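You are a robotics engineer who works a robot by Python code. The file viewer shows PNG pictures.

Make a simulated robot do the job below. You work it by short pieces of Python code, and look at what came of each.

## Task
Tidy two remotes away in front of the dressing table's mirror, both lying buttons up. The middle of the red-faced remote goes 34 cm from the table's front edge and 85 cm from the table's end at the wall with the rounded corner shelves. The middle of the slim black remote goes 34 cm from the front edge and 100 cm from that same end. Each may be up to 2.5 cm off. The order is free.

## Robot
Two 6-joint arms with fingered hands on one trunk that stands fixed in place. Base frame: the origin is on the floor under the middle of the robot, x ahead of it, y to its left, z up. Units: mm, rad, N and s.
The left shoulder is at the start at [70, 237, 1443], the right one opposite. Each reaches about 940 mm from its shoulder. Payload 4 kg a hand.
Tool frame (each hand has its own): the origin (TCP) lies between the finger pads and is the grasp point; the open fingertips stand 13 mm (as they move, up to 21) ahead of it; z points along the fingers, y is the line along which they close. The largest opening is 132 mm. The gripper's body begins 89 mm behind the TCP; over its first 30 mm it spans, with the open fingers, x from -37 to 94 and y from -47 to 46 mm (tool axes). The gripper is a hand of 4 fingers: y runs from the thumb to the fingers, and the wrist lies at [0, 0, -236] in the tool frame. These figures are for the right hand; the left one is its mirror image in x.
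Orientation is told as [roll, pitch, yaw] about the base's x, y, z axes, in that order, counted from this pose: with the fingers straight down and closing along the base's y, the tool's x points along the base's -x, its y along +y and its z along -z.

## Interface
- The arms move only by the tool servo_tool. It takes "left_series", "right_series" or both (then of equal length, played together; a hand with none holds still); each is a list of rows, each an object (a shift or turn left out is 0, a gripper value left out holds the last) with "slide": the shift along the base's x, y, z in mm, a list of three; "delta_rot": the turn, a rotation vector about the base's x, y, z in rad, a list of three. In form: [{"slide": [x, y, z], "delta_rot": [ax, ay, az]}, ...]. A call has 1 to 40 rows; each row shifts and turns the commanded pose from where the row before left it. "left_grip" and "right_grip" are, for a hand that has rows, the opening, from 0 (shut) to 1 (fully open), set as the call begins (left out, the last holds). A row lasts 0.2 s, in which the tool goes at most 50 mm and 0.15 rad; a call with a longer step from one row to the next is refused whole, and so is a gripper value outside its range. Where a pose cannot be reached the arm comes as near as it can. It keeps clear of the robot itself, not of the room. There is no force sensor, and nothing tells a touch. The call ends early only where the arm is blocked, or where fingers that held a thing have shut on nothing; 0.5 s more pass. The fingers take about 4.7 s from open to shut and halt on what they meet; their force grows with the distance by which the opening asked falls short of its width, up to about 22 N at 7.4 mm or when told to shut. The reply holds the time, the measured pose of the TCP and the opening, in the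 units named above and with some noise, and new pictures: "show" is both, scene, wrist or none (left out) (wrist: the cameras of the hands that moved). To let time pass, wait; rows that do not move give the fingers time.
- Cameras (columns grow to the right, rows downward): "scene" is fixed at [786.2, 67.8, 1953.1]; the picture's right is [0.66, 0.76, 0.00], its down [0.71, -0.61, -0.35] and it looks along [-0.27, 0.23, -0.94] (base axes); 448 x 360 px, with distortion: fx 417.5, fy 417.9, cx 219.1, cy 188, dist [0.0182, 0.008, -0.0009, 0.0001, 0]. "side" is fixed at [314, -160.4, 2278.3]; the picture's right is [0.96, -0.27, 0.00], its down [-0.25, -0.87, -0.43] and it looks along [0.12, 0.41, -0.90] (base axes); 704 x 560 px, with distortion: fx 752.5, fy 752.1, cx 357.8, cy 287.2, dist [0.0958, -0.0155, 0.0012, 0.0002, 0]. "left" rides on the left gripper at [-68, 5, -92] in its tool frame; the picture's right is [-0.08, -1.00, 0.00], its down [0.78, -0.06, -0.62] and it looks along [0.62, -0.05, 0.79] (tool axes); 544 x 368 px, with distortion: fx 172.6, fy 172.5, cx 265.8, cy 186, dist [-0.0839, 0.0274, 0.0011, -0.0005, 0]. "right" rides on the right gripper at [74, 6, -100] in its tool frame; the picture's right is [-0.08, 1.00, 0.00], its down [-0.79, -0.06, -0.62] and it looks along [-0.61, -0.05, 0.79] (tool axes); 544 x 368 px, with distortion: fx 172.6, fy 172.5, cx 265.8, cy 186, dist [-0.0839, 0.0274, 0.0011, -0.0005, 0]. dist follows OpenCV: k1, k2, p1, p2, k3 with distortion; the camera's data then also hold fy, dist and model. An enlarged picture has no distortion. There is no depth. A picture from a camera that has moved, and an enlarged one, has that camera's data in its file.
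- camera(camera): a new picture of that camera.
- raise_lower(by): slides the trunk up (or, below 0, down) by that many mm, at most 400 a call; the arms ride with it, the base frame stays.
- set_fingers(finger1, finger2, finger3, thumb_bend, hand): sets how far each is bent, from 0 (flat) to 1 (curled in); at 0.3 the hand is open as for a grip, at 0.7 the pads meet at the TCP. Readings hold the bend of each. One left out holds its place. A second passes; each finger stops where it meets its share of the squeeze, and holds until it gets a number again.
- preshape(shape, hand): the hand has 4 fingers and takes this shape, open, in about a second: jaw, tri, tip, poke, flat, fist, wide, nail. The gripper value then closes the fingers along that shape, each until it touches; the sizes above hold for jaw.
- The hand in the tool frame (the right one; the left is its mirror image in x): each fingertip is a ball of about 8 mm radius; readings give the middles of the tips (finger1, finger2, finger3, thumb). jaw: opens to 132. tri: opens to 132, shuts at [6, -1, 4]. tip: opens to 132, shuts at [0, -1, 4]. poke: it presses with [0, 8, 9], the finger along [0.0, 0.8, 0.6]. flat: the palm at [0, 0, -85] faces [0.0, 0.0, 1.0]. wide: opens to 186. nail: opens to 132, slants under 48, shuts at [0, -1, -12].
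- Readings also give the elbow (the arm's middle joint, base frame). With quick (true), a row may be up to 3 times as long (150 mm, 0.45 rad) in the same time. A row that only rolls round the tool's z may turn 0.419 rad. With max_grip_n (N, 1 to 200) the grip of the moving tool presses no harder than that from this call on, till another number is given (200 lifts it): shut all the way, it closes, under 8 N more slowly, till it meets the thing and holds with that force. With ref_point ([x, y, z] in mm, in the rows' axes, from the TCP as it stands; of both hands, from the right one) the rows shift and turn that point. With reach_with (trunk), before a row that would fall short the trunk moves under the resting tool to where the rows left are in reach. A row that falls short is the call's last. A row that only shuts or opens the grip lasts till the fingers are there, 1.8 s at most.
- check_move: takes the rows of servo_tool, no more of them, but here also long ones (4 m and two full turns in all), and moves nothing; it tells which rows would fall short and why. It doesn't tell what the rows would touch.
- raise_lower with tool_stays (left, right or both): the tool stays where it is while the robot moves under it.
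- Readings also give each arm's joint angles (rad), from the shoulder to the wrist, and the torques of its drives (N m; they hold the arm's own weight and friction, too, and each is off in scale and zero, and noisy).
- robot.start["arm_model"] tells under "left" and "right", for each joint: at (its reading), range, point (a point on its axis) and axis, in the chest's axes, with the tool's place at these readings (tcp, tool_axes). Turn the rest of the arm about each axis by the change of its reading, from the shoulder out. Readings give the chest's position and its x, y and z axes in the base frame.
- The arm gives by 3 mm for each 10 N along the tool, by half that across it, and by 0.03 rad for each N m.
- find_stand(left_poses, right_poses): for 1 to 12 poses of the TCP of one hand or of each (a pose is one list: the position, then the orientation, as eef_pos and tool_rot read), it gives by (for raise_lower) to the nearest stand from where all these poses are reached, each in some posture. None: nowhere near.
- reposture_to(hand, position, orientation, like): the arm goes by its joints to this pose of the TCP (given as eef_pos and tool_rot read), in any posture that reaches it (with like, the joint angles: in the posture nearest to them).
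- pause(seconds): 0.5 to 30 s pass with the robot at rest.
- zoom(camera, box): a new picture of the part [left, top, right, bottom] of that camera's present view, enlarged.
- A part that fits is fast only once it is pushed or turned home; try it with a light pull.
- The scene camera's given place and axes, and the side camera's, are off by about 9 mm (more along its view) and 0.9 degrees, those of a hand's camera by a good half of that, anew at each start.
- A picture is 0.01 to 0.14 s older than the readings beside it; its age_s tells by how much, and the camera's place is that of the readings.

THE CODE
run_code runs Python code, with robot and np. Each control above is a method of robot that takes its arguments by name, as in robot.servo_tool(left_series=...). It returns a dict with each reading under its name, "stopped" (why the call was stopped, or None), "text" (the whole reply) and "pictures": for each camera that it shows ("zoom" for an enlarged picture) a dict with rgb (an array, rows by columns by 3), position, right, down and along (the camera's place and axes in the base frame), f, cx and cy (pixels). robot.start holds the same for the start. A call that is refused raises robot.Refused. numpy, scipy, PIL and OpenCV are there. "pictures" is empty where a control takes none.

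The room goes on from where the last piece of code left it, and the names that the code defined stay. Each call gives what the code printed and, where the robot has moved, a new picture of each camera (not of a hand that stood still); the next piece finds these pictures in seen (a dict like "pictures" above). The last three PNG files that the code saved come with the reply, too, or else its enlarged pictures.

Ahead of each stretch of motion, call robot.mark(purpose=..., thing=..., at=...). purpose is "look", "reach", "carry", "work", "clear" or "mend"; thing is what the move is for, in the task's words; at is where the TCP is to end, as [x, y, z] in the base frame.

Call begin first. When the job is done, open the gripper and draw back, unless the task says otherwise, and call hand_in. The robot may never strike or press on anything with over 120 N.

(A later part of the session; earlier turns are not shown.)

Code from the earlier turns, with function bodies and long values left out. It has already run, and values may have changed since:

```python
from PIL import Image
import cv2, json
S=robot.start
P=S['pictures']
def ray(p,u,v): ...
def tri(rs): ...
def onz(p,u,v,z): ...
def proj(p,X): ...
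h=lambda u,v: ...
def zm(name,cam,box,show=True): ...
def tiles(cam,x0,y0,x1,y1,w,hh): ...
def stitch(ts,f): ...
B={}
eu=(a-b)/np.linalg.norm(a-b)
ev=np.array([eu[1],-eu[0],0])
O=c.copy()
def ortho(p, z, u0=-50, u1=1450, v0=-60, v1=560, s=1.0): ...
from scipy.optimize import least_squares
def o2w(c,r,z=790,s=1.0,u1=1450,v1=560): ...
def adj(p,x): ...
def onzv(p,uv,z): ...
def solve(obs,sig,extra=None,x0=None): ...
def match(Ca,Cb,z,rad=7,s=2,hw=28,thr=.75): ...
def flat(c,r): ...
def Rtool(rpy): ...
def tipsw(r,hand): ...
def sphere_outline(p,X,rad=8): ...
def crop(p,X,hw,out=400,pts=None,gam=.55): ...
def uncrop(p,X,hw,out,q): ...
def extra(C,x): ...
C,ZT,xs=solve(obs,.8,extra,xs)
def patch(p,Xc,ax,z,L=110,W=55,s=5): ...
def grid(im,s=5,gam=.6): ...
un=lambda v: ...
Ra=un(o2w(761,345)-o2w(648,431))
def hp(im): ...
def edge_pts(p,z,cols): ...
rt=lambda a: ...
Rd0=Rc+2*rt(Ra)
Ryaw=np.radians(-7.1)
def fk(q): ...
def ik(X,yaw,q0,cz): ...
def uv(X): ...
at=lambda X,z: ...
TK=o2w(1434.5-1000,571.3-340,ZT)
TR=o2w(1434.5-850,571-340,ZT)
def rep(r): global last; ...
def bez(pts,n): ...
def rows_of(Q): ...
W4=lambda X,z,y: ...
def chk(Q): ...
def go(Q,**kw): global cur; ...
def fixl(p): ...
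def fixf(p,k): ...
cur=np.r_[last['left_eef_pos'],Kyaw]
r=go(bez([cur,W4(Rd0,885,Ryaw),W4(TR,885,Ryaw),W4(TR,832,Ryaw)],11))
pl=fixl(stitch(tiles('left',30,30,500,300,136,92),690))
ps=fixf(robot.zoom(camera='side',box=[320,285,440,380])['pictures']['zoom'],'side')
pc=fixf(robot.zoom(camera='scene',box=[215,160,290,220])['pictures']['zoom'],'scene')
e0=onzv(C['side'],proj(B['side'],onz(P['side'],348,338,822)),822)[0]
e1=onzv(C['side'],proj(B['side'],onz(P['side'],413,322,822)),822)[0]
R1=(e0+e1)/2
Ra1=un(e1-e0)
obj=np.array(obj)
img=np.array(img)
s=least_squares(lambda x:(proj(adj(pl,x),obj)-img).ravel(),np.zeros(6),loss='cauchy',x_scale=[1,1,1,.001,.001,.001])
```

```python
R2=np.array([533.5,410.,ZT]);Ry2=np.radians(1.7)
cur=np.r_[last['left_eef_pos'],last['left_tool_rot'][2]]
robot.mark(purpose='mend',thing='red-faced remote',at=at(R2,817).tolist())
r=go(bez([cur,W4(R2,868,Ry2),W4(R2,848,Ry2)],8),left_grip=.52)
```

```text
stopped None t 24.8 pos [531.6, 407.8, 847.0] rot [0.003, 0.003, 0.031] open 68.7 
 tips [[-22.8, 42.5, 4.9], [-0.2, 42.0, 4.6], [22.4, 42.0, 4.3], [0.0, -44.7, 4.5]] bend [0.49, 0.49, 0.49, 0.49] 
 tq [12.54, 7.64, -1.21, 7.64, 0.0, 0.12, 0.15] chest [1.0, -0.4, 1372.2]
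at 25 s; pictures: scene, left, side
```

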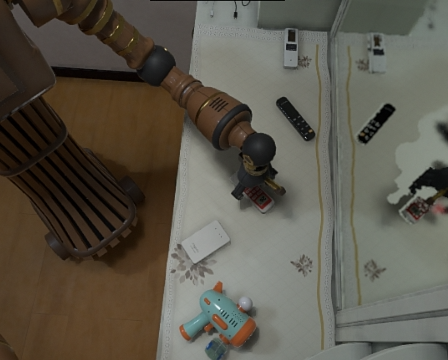

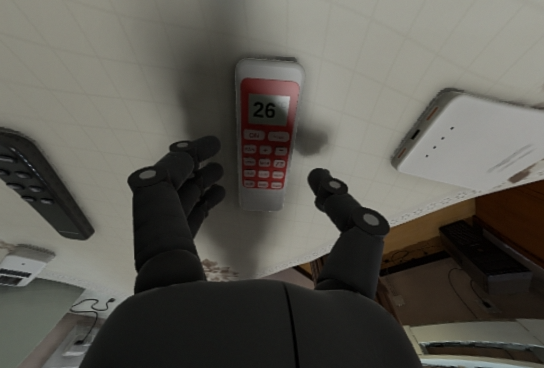

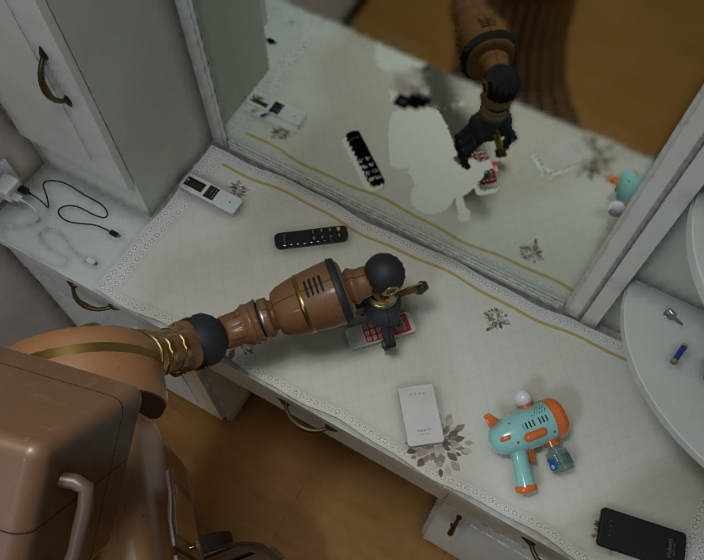

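```python
cur=np.r_[last['left_eef_pos'],Ry2]
r=go(bez([cur,W4(R2+[-1.5,0,0],816.5,Ry2)],4))
pl=fixl(stitch(tiles('left',150,30,390,250,136,92),690))
Image.fromarray(crop(pl,np.array(last['left_eef_pos']),380,1000,tipsw(last,'left'))).save('c.png')
print(tipsw(last,'left'))
```

```text
stopped None t 26.1 pos [533.6, 410.1, 818.2] rot [0.003, 0.003, 0.031] open 68.7 
 tips [[-22.8, 42.5, 4.9], [-0.2, 42.0, 4.6], [22.4, 42.0, 4.3], [0.0, -44.7, 4.5]] bend [0.49, 0.49, 0.49, 0.49] 
 tq [13.03, 6.53, -2.06, 6.55, -0.09, 0.12, 0.04] chest [1.0, -0.3, 1372.3]
[[555.057 453.3   813.359]
 [532.484 452.099 813.725]
 [509.896 451.398 814.093]
 [534.971 365.435 813.566]]
at 26 s; pictures: scene, left, side, c.png
```

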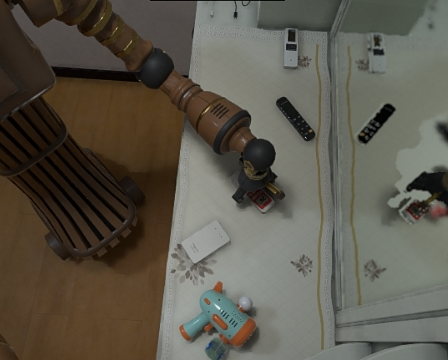

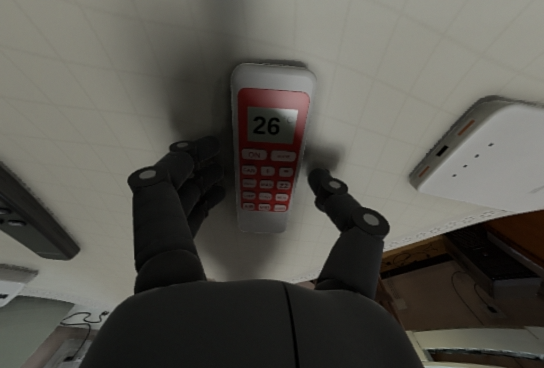

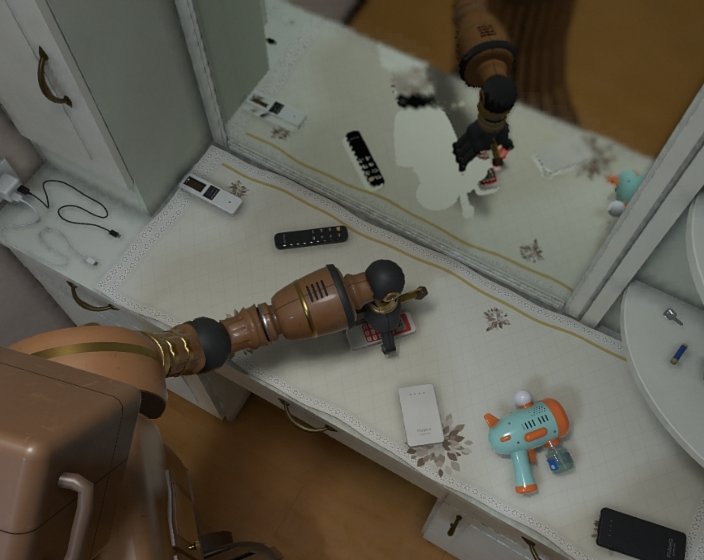

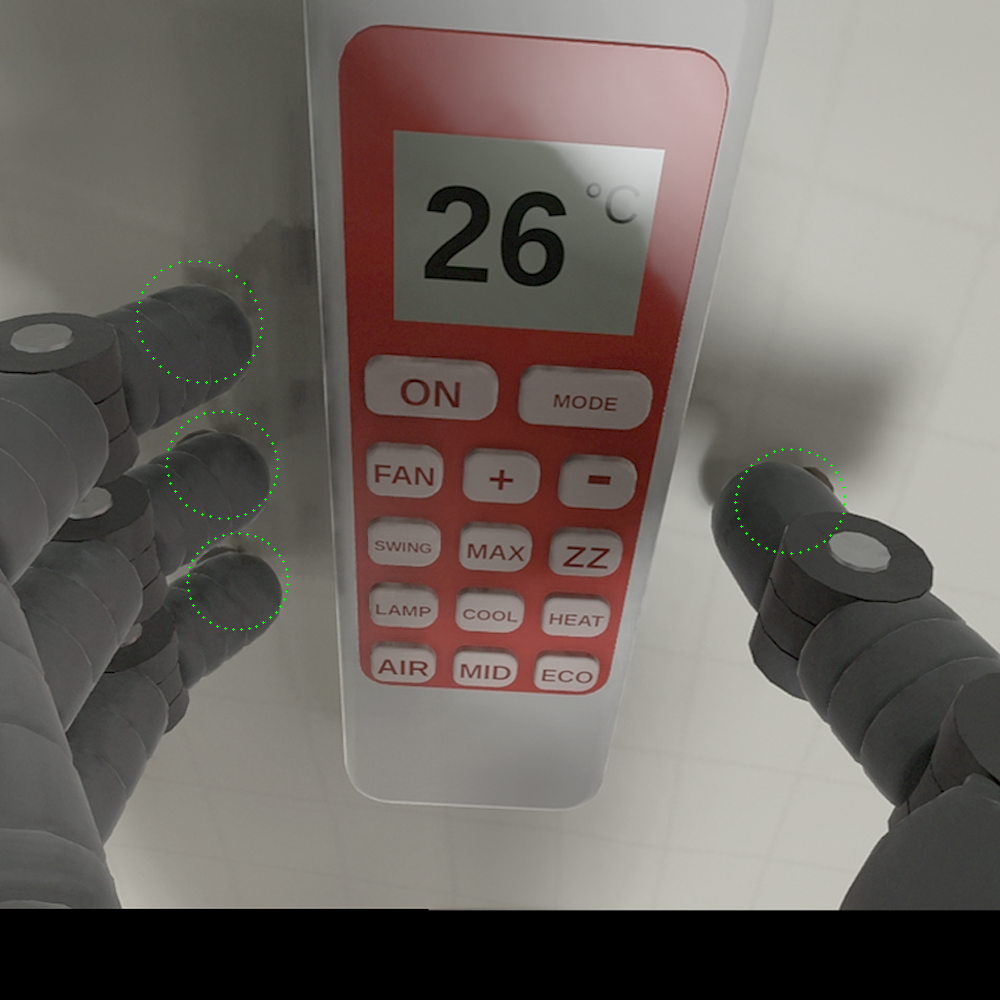

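```python
for i in range(2):
    r=robot.camera(camera='left');print(r['text']);print(r['pictures']['left']['position'])
print(seen['left']['position'],pl['position'])
print(Rtool(last['left_tool_rot']).T@(seen['left']['position']-last['left_eef_pos']),Rtool(S['left_tool_rot']).T@(P['left']['position']-S['left_eef_pos']))
```

```text
taken
[599.2 418.3 911.5]
taken
[599.2 418.3 911.5]
[599.2 418.3 911.5] [610.079 417.642 929.504]
[-65.542   6.443 -93.478] [-68.297   5.132 -91.832]
at 26 s; pictures: none, as the robot has not moved
```

```python
def remote_z(p,cen,ax):
    # height at which the face has the size measured by the side camera
    ref=cv2.cvtColor(patch(ps,R1,Ra1,822,W=40),cv2.COLOR_RGB2GRAY);im=cv2.cvtColor(patch(p,cen,ax,822,W=40),cv2.COLOR_RGB2GRAY)
    f=lambda g:cv2.GaussianBlur(g.astype(np.float32),(0,0),2)-cv2.GaussianBlur(g.astype(np.float32),(0,0),8)
    a,b=f(ref),f(im);A=[];Bq=[]
    for x,y in [(402,130),(404,198),(407,265),(464,127),(467,195),(469,262),(526,124),(529,192),(531,260),(589,122),(591,190),(594,257),(654,136),(659,237)]:
        m=cv2.matchTemplate(b[y-52:y+53,x-48:x+49],a[y-26:y+27,x-22:x+23],cv2.TM_CCOEFF_NORMED);j,i=np.unravel_index(m.argmax(),m.shape)
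        if m[j,i]>.5:A.append((x,y));Bq.append((x+i-26,y+j-26))
    Mx,_=cv2.estimateAffinePartial2D(np.float32(A),np.float32(Bq),ransacReprojThreshold=6);sc=np.hypot(*Mx[0,:2])
    return len(A),sc,p['position'][2]-(p['position'][2]-822)/sc
print(remote_z(pl,R1,Ra1))
Image.fromarray(np.vstack([grid(patch(p,R1,Ra1,822,W=40)) for p in (ps,pl)])).save('a.png')
```

```text
(14, np.float64(1.0114807022108283), np.float64(823.2202120744676))
at 26 s; pictures: a.png
```

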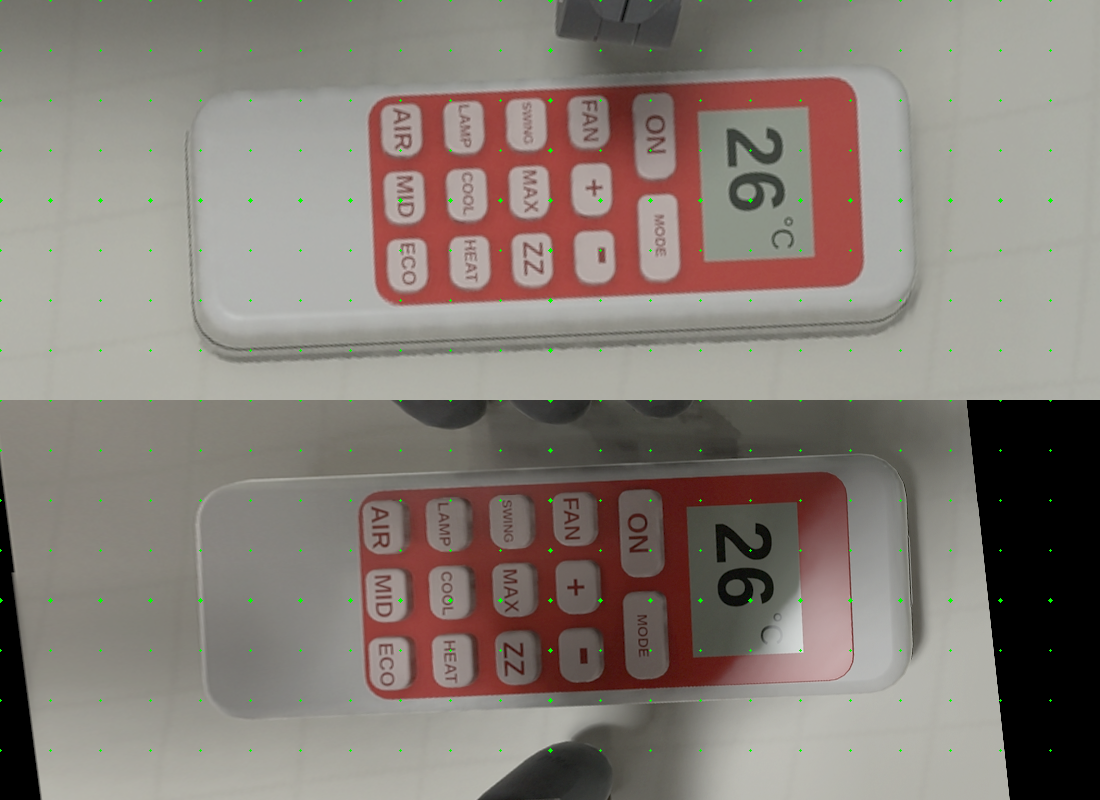

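```python
r=robot.servo_tool(left_series=[{'slide':[0,0,-2.5]}]+[{}]*8,left_grip=0,max_grip_n=13);cur[2]-=2.5;rep(r)
pl=fixl(stitch(tiles('left',150,30,390,250,136,92),690))
print(pl['position'],remote_z(pl,R1,Ra1))
Image.fromarray(crop(pl,np.array(last['left_eef_pos']),380,1000,tipsw(last,'left'))).save('c.png')
```

```text
stopped None t 28.2 pos [533.4, 411.4, 816.7] rot [0.007, 0.003, 0.031] open 45.6 
 tips [[-22.5, 30.2, 5.2], [0.3, 30.0, 4.6], [22.6, 29.4, 4.8], [0.1, -32.6, 2.3]] bend [0.56, 0.57, 0.57, 0.56] 
 tq [11.8, 6.43, -1.74, 5.6, 0.24, 0.03, 0.12] chest [0.6, -0.4, 1372.3]
[611.057 416.714 927.819] (14, np.float64(1.0145422587001778), np.float64(823.516794555947))
at 28 s; pictures: scene, left, side, c.png
```

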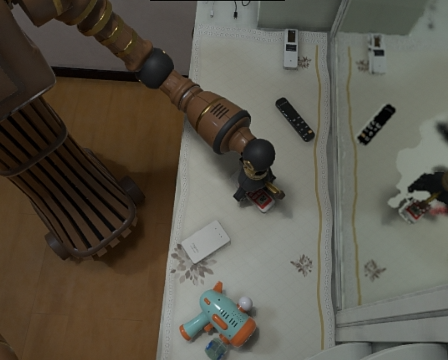

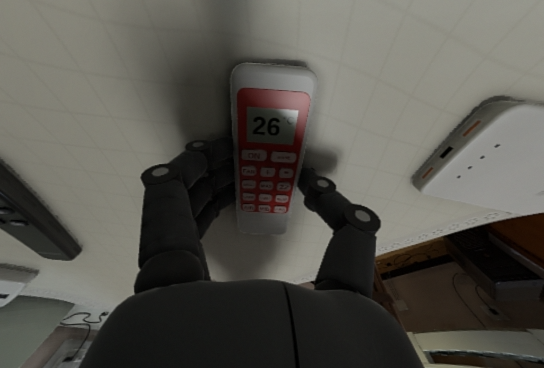

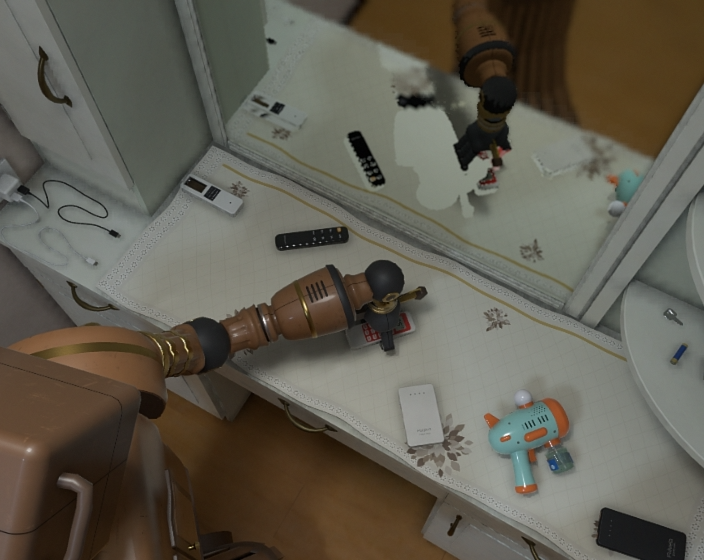

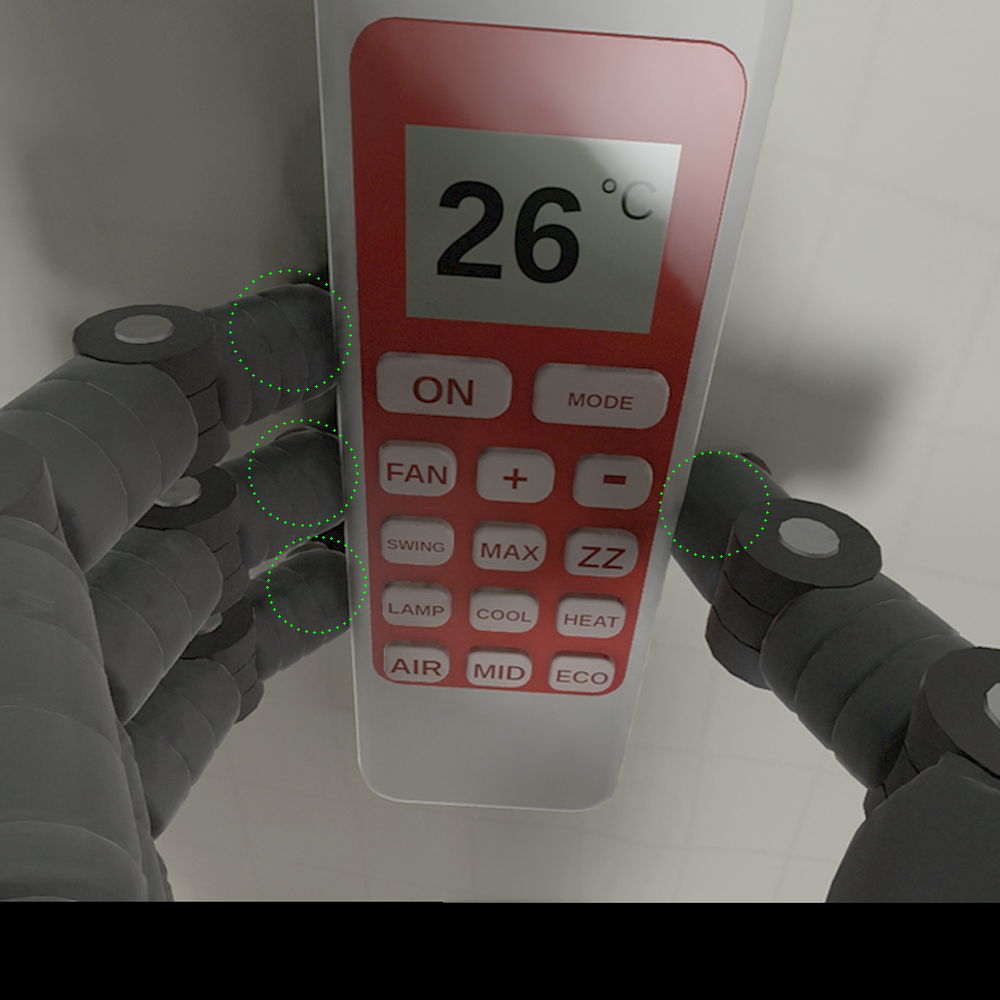

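```python
robot.mark(purpose='carry',thing='red-faced remote',at=at(TR,817).tolist())
TRt=TR+[0,1,0]
r=go(bez([cur,W4(cur,836,Ry2),W4(TRt,836,Ryaw),W4(TRt,817,Ryaw)],9))
```

```text
stopped None t 30.5 pos [556.8, 563.0, 819.3] rot [0.0, 0.011, -0.123] open 45.4 
 tips [[-22.5, 30.2, 5.2], [0.3, 30.0, 4.6], [22.6, 29.4, 4.8], [0.1, -32.6, 2.3]] bend [0.57, 0.57, 0.57, 0.56] 
 tq [15.22, 11.12, -1.68, 6.72, -0.09, 0.02, 0.17] chest [1.5, -0.2, 1372.2]
at 30 s; pictures: scene, left, side
```

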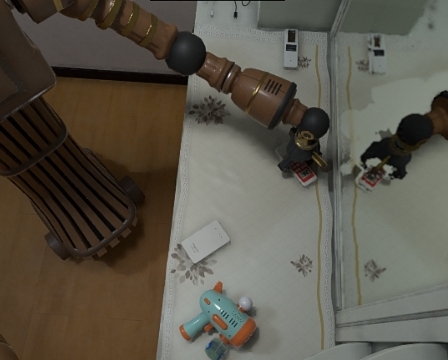

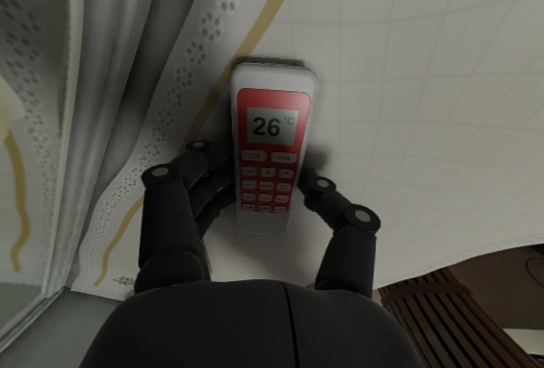

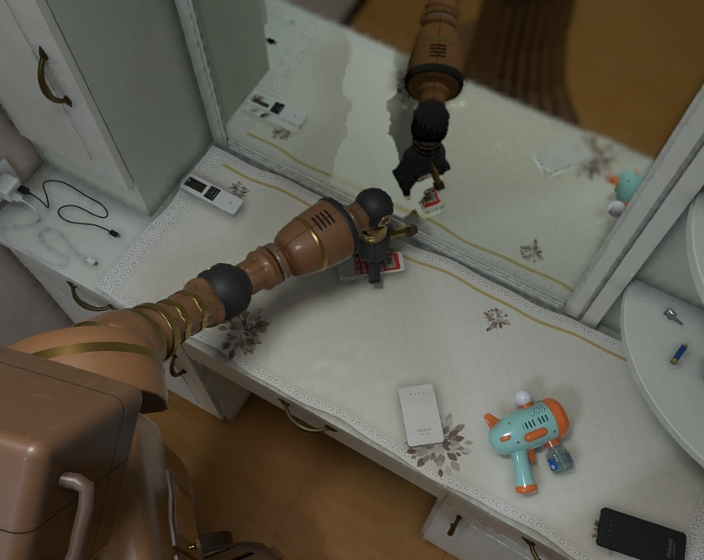

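```python
r=robot.servo_tool(left_series=[{'slide':[0,0,-1.5]}]);cur[2]-=1.5;rep(r)
robot.mark(purpose='clear',thing='red-faced remote',at=at(TR,818).tolist())
r=robot.servo_tool(left_series=[{}],left_grip=.53);rep(r)
def final_view():
    out=[]
    for k,box in (('side',[255,180,430,320]),('scene',[240,85,365,200])):
        p=fixf(robot.zoom(camera=k,box=box)['pictures']['zoom'],k)
        im=ortho(p,822,u0=750,u1=1130,v0=230,v1=430,s=3).copy()
        for T in (TK,TR):
            c=(int(round((1130-(T-O)@eu)*3)),int(round((430-(T-O)@ev)*3)));cv2.circle(im,c,75,(0,255,0),1);cv2.drawMarker(im,c,(0,255,0),cv2.MARKER_CROSS,14,2)
        out.append(im)
    Image.fromarray(np.vstack(out)).save('f.png')
final_view()
```

```text
stopped None t 31.0 pos [554.3, 562.6, 817.7] rot [0.0, 0.011, -0.123] open 45.4 
 tips [[-22.5, 30.2, 5.2], [0.3, 30.0, 4.6], [22.6, 29.4, 4.8], [0.1, -32.6, 2.3]] bend [0.57, 0.57, 0.57, 0.56] 
 tq [16.28, 11.19, -1.32, 6.22, -0.1, 0.19, 0.13] chest [1.2, -0.3, 1372.3]
stopped None t 31.9 pos [554.4, 562.3, 818.0] rot [0.0, 0.009, -0.123] open 69.7 
 tips [[-23.3, 43.3, 5.7], [-0.6, 42.5, 4.9], [22.8, 43.8, 4.7], [-0.3, -44.8, 4.6]] bend [0.49, 0.49, 0.49, 0.49] 
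 tq [15.49, 11.72, -1.7, 6.71, -0.02, 0.11, 0.13] chest [1.0, -0.3, 1372.3]
at 32 s; pictures: scene, left, side, f.png
```

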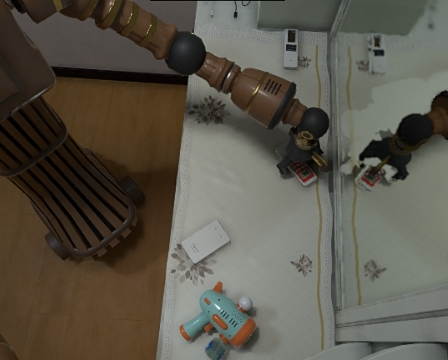

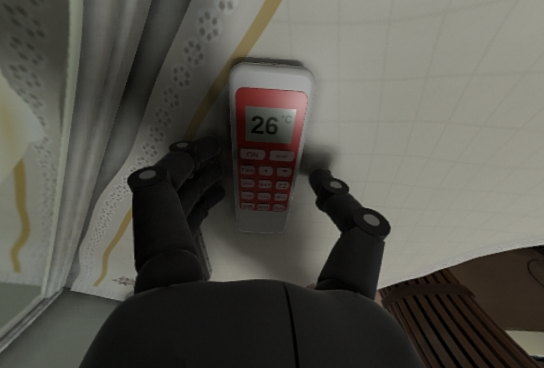

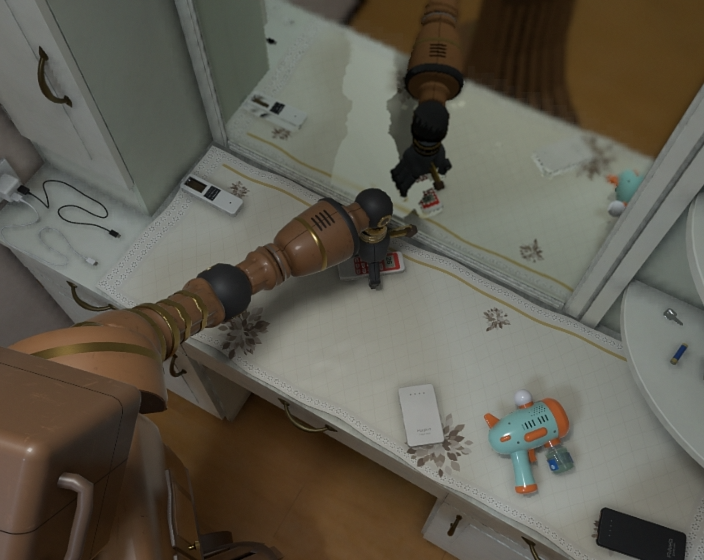

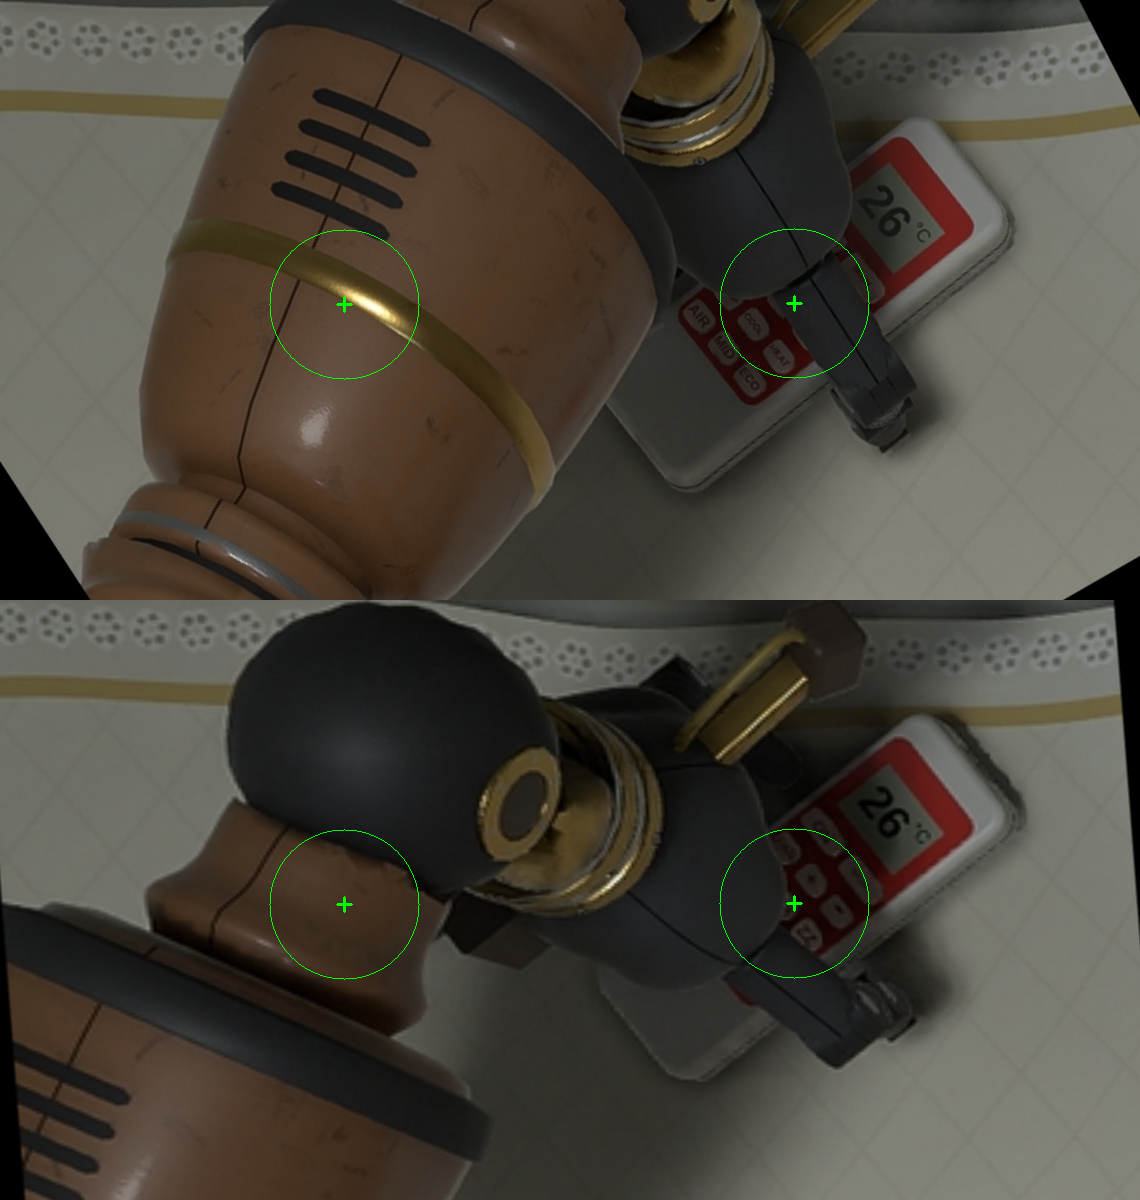

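```python
E=np.array([470,380,0.])
Q=bez([cur,W4(cur,890,Ryaw),W4(cur,905,Ryaw),W4(cur,920,Ryaw),W4(E,935,Ryaw)],11)
lat=np.linalg.norm(Q[:,:2]-cur[:2],axis=1);assert np.interp(5,lat,Q[:,2])>845
robot.mark(purpose='clear',thing='red-faced remote',at=at(E,935).tolist())
r=go(Q,left_grip=1)
final_view()
pf=fixf(stitch(tiles('side',60,100,704,560,235,187),2200),'side')
Image.fromarray(np.vstack([ortho(C['side'],ZT),ortho(pf,ZT)])).save('o1.png')
```

```text
stopped None t 34.6 pos [470.0, 381.5, 937.3] rot [0.002, 0.009, -0.123] open 131.2 
 tips [[-23.2, 74.0, 5.2], [0.3, 72.5, 5.4], [23.5, 73.5, 4.7], [0.2, -75.5, 3.7]] bend [0.3, 0.3, 0.3, 0.3] 
 tq [10.77, 8.72, -1.55, 6.76, 0.12, -0.06, 0.2] chest [1.0, -0.4, 1372.3]
at 35 s; pictures: scene, left, side, f.png, o1.png
```

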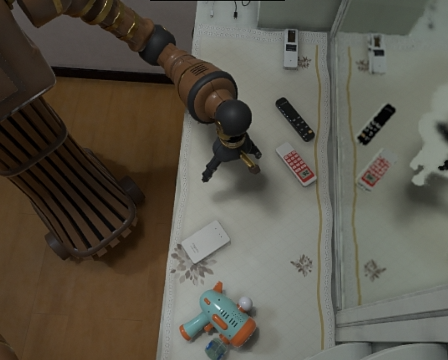

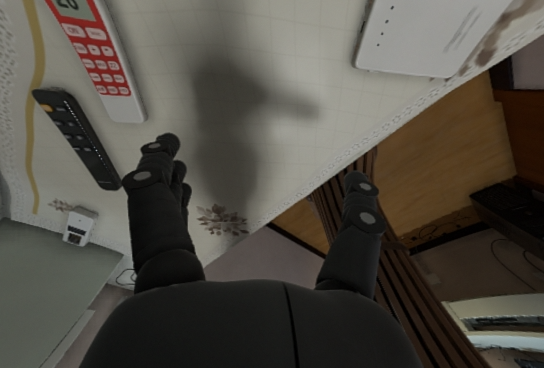

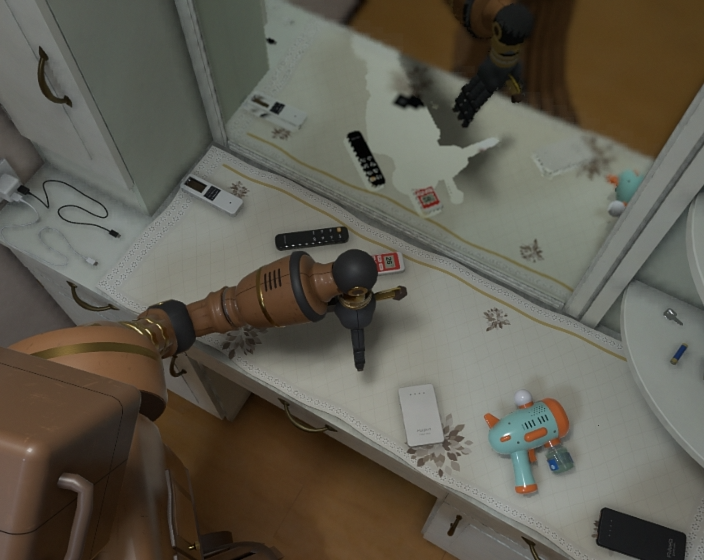

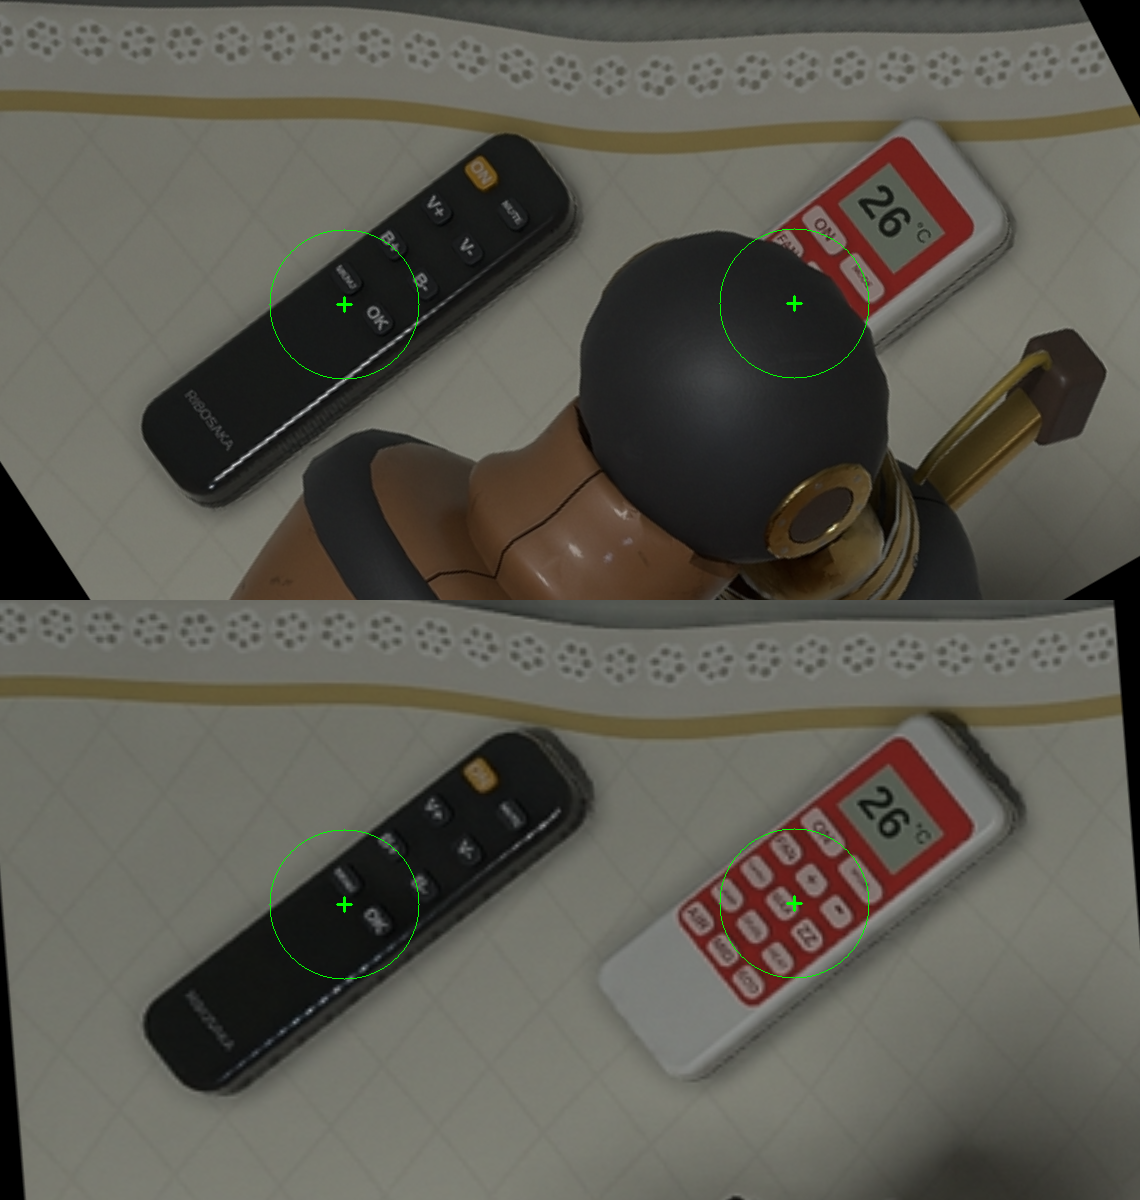

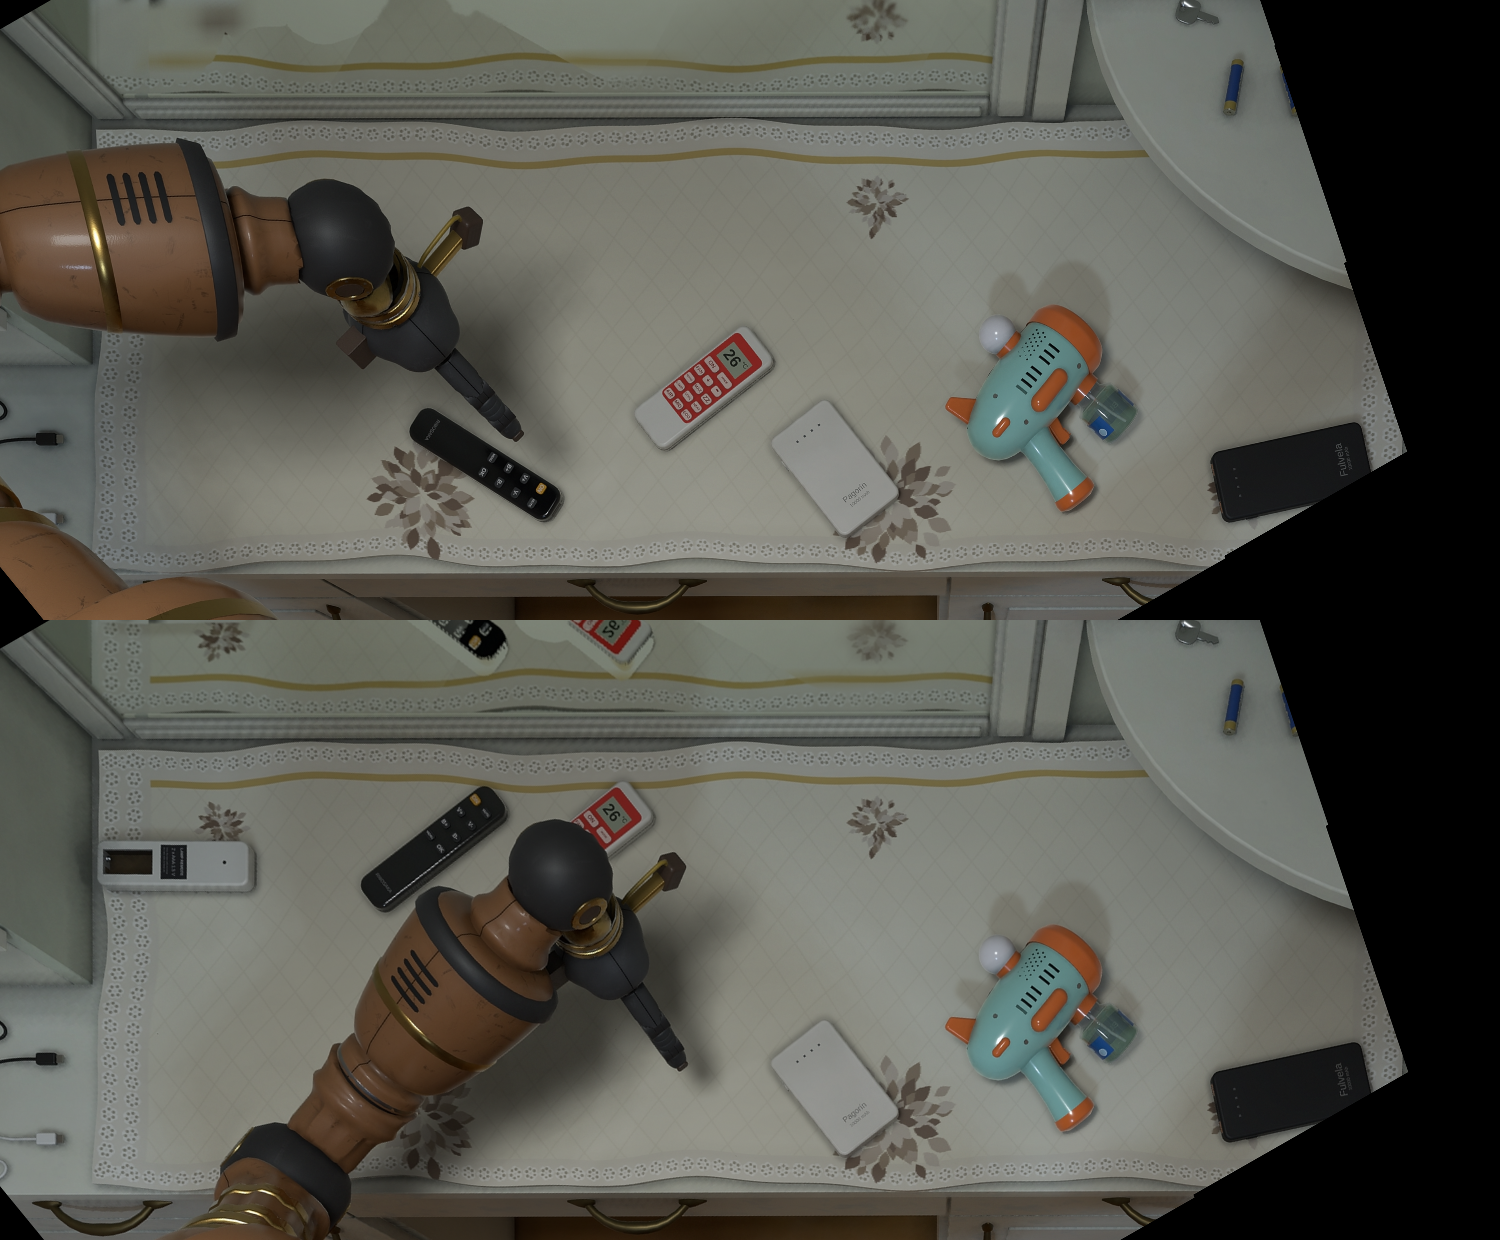

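Request:
hand_in()

```text
Handed in.
```

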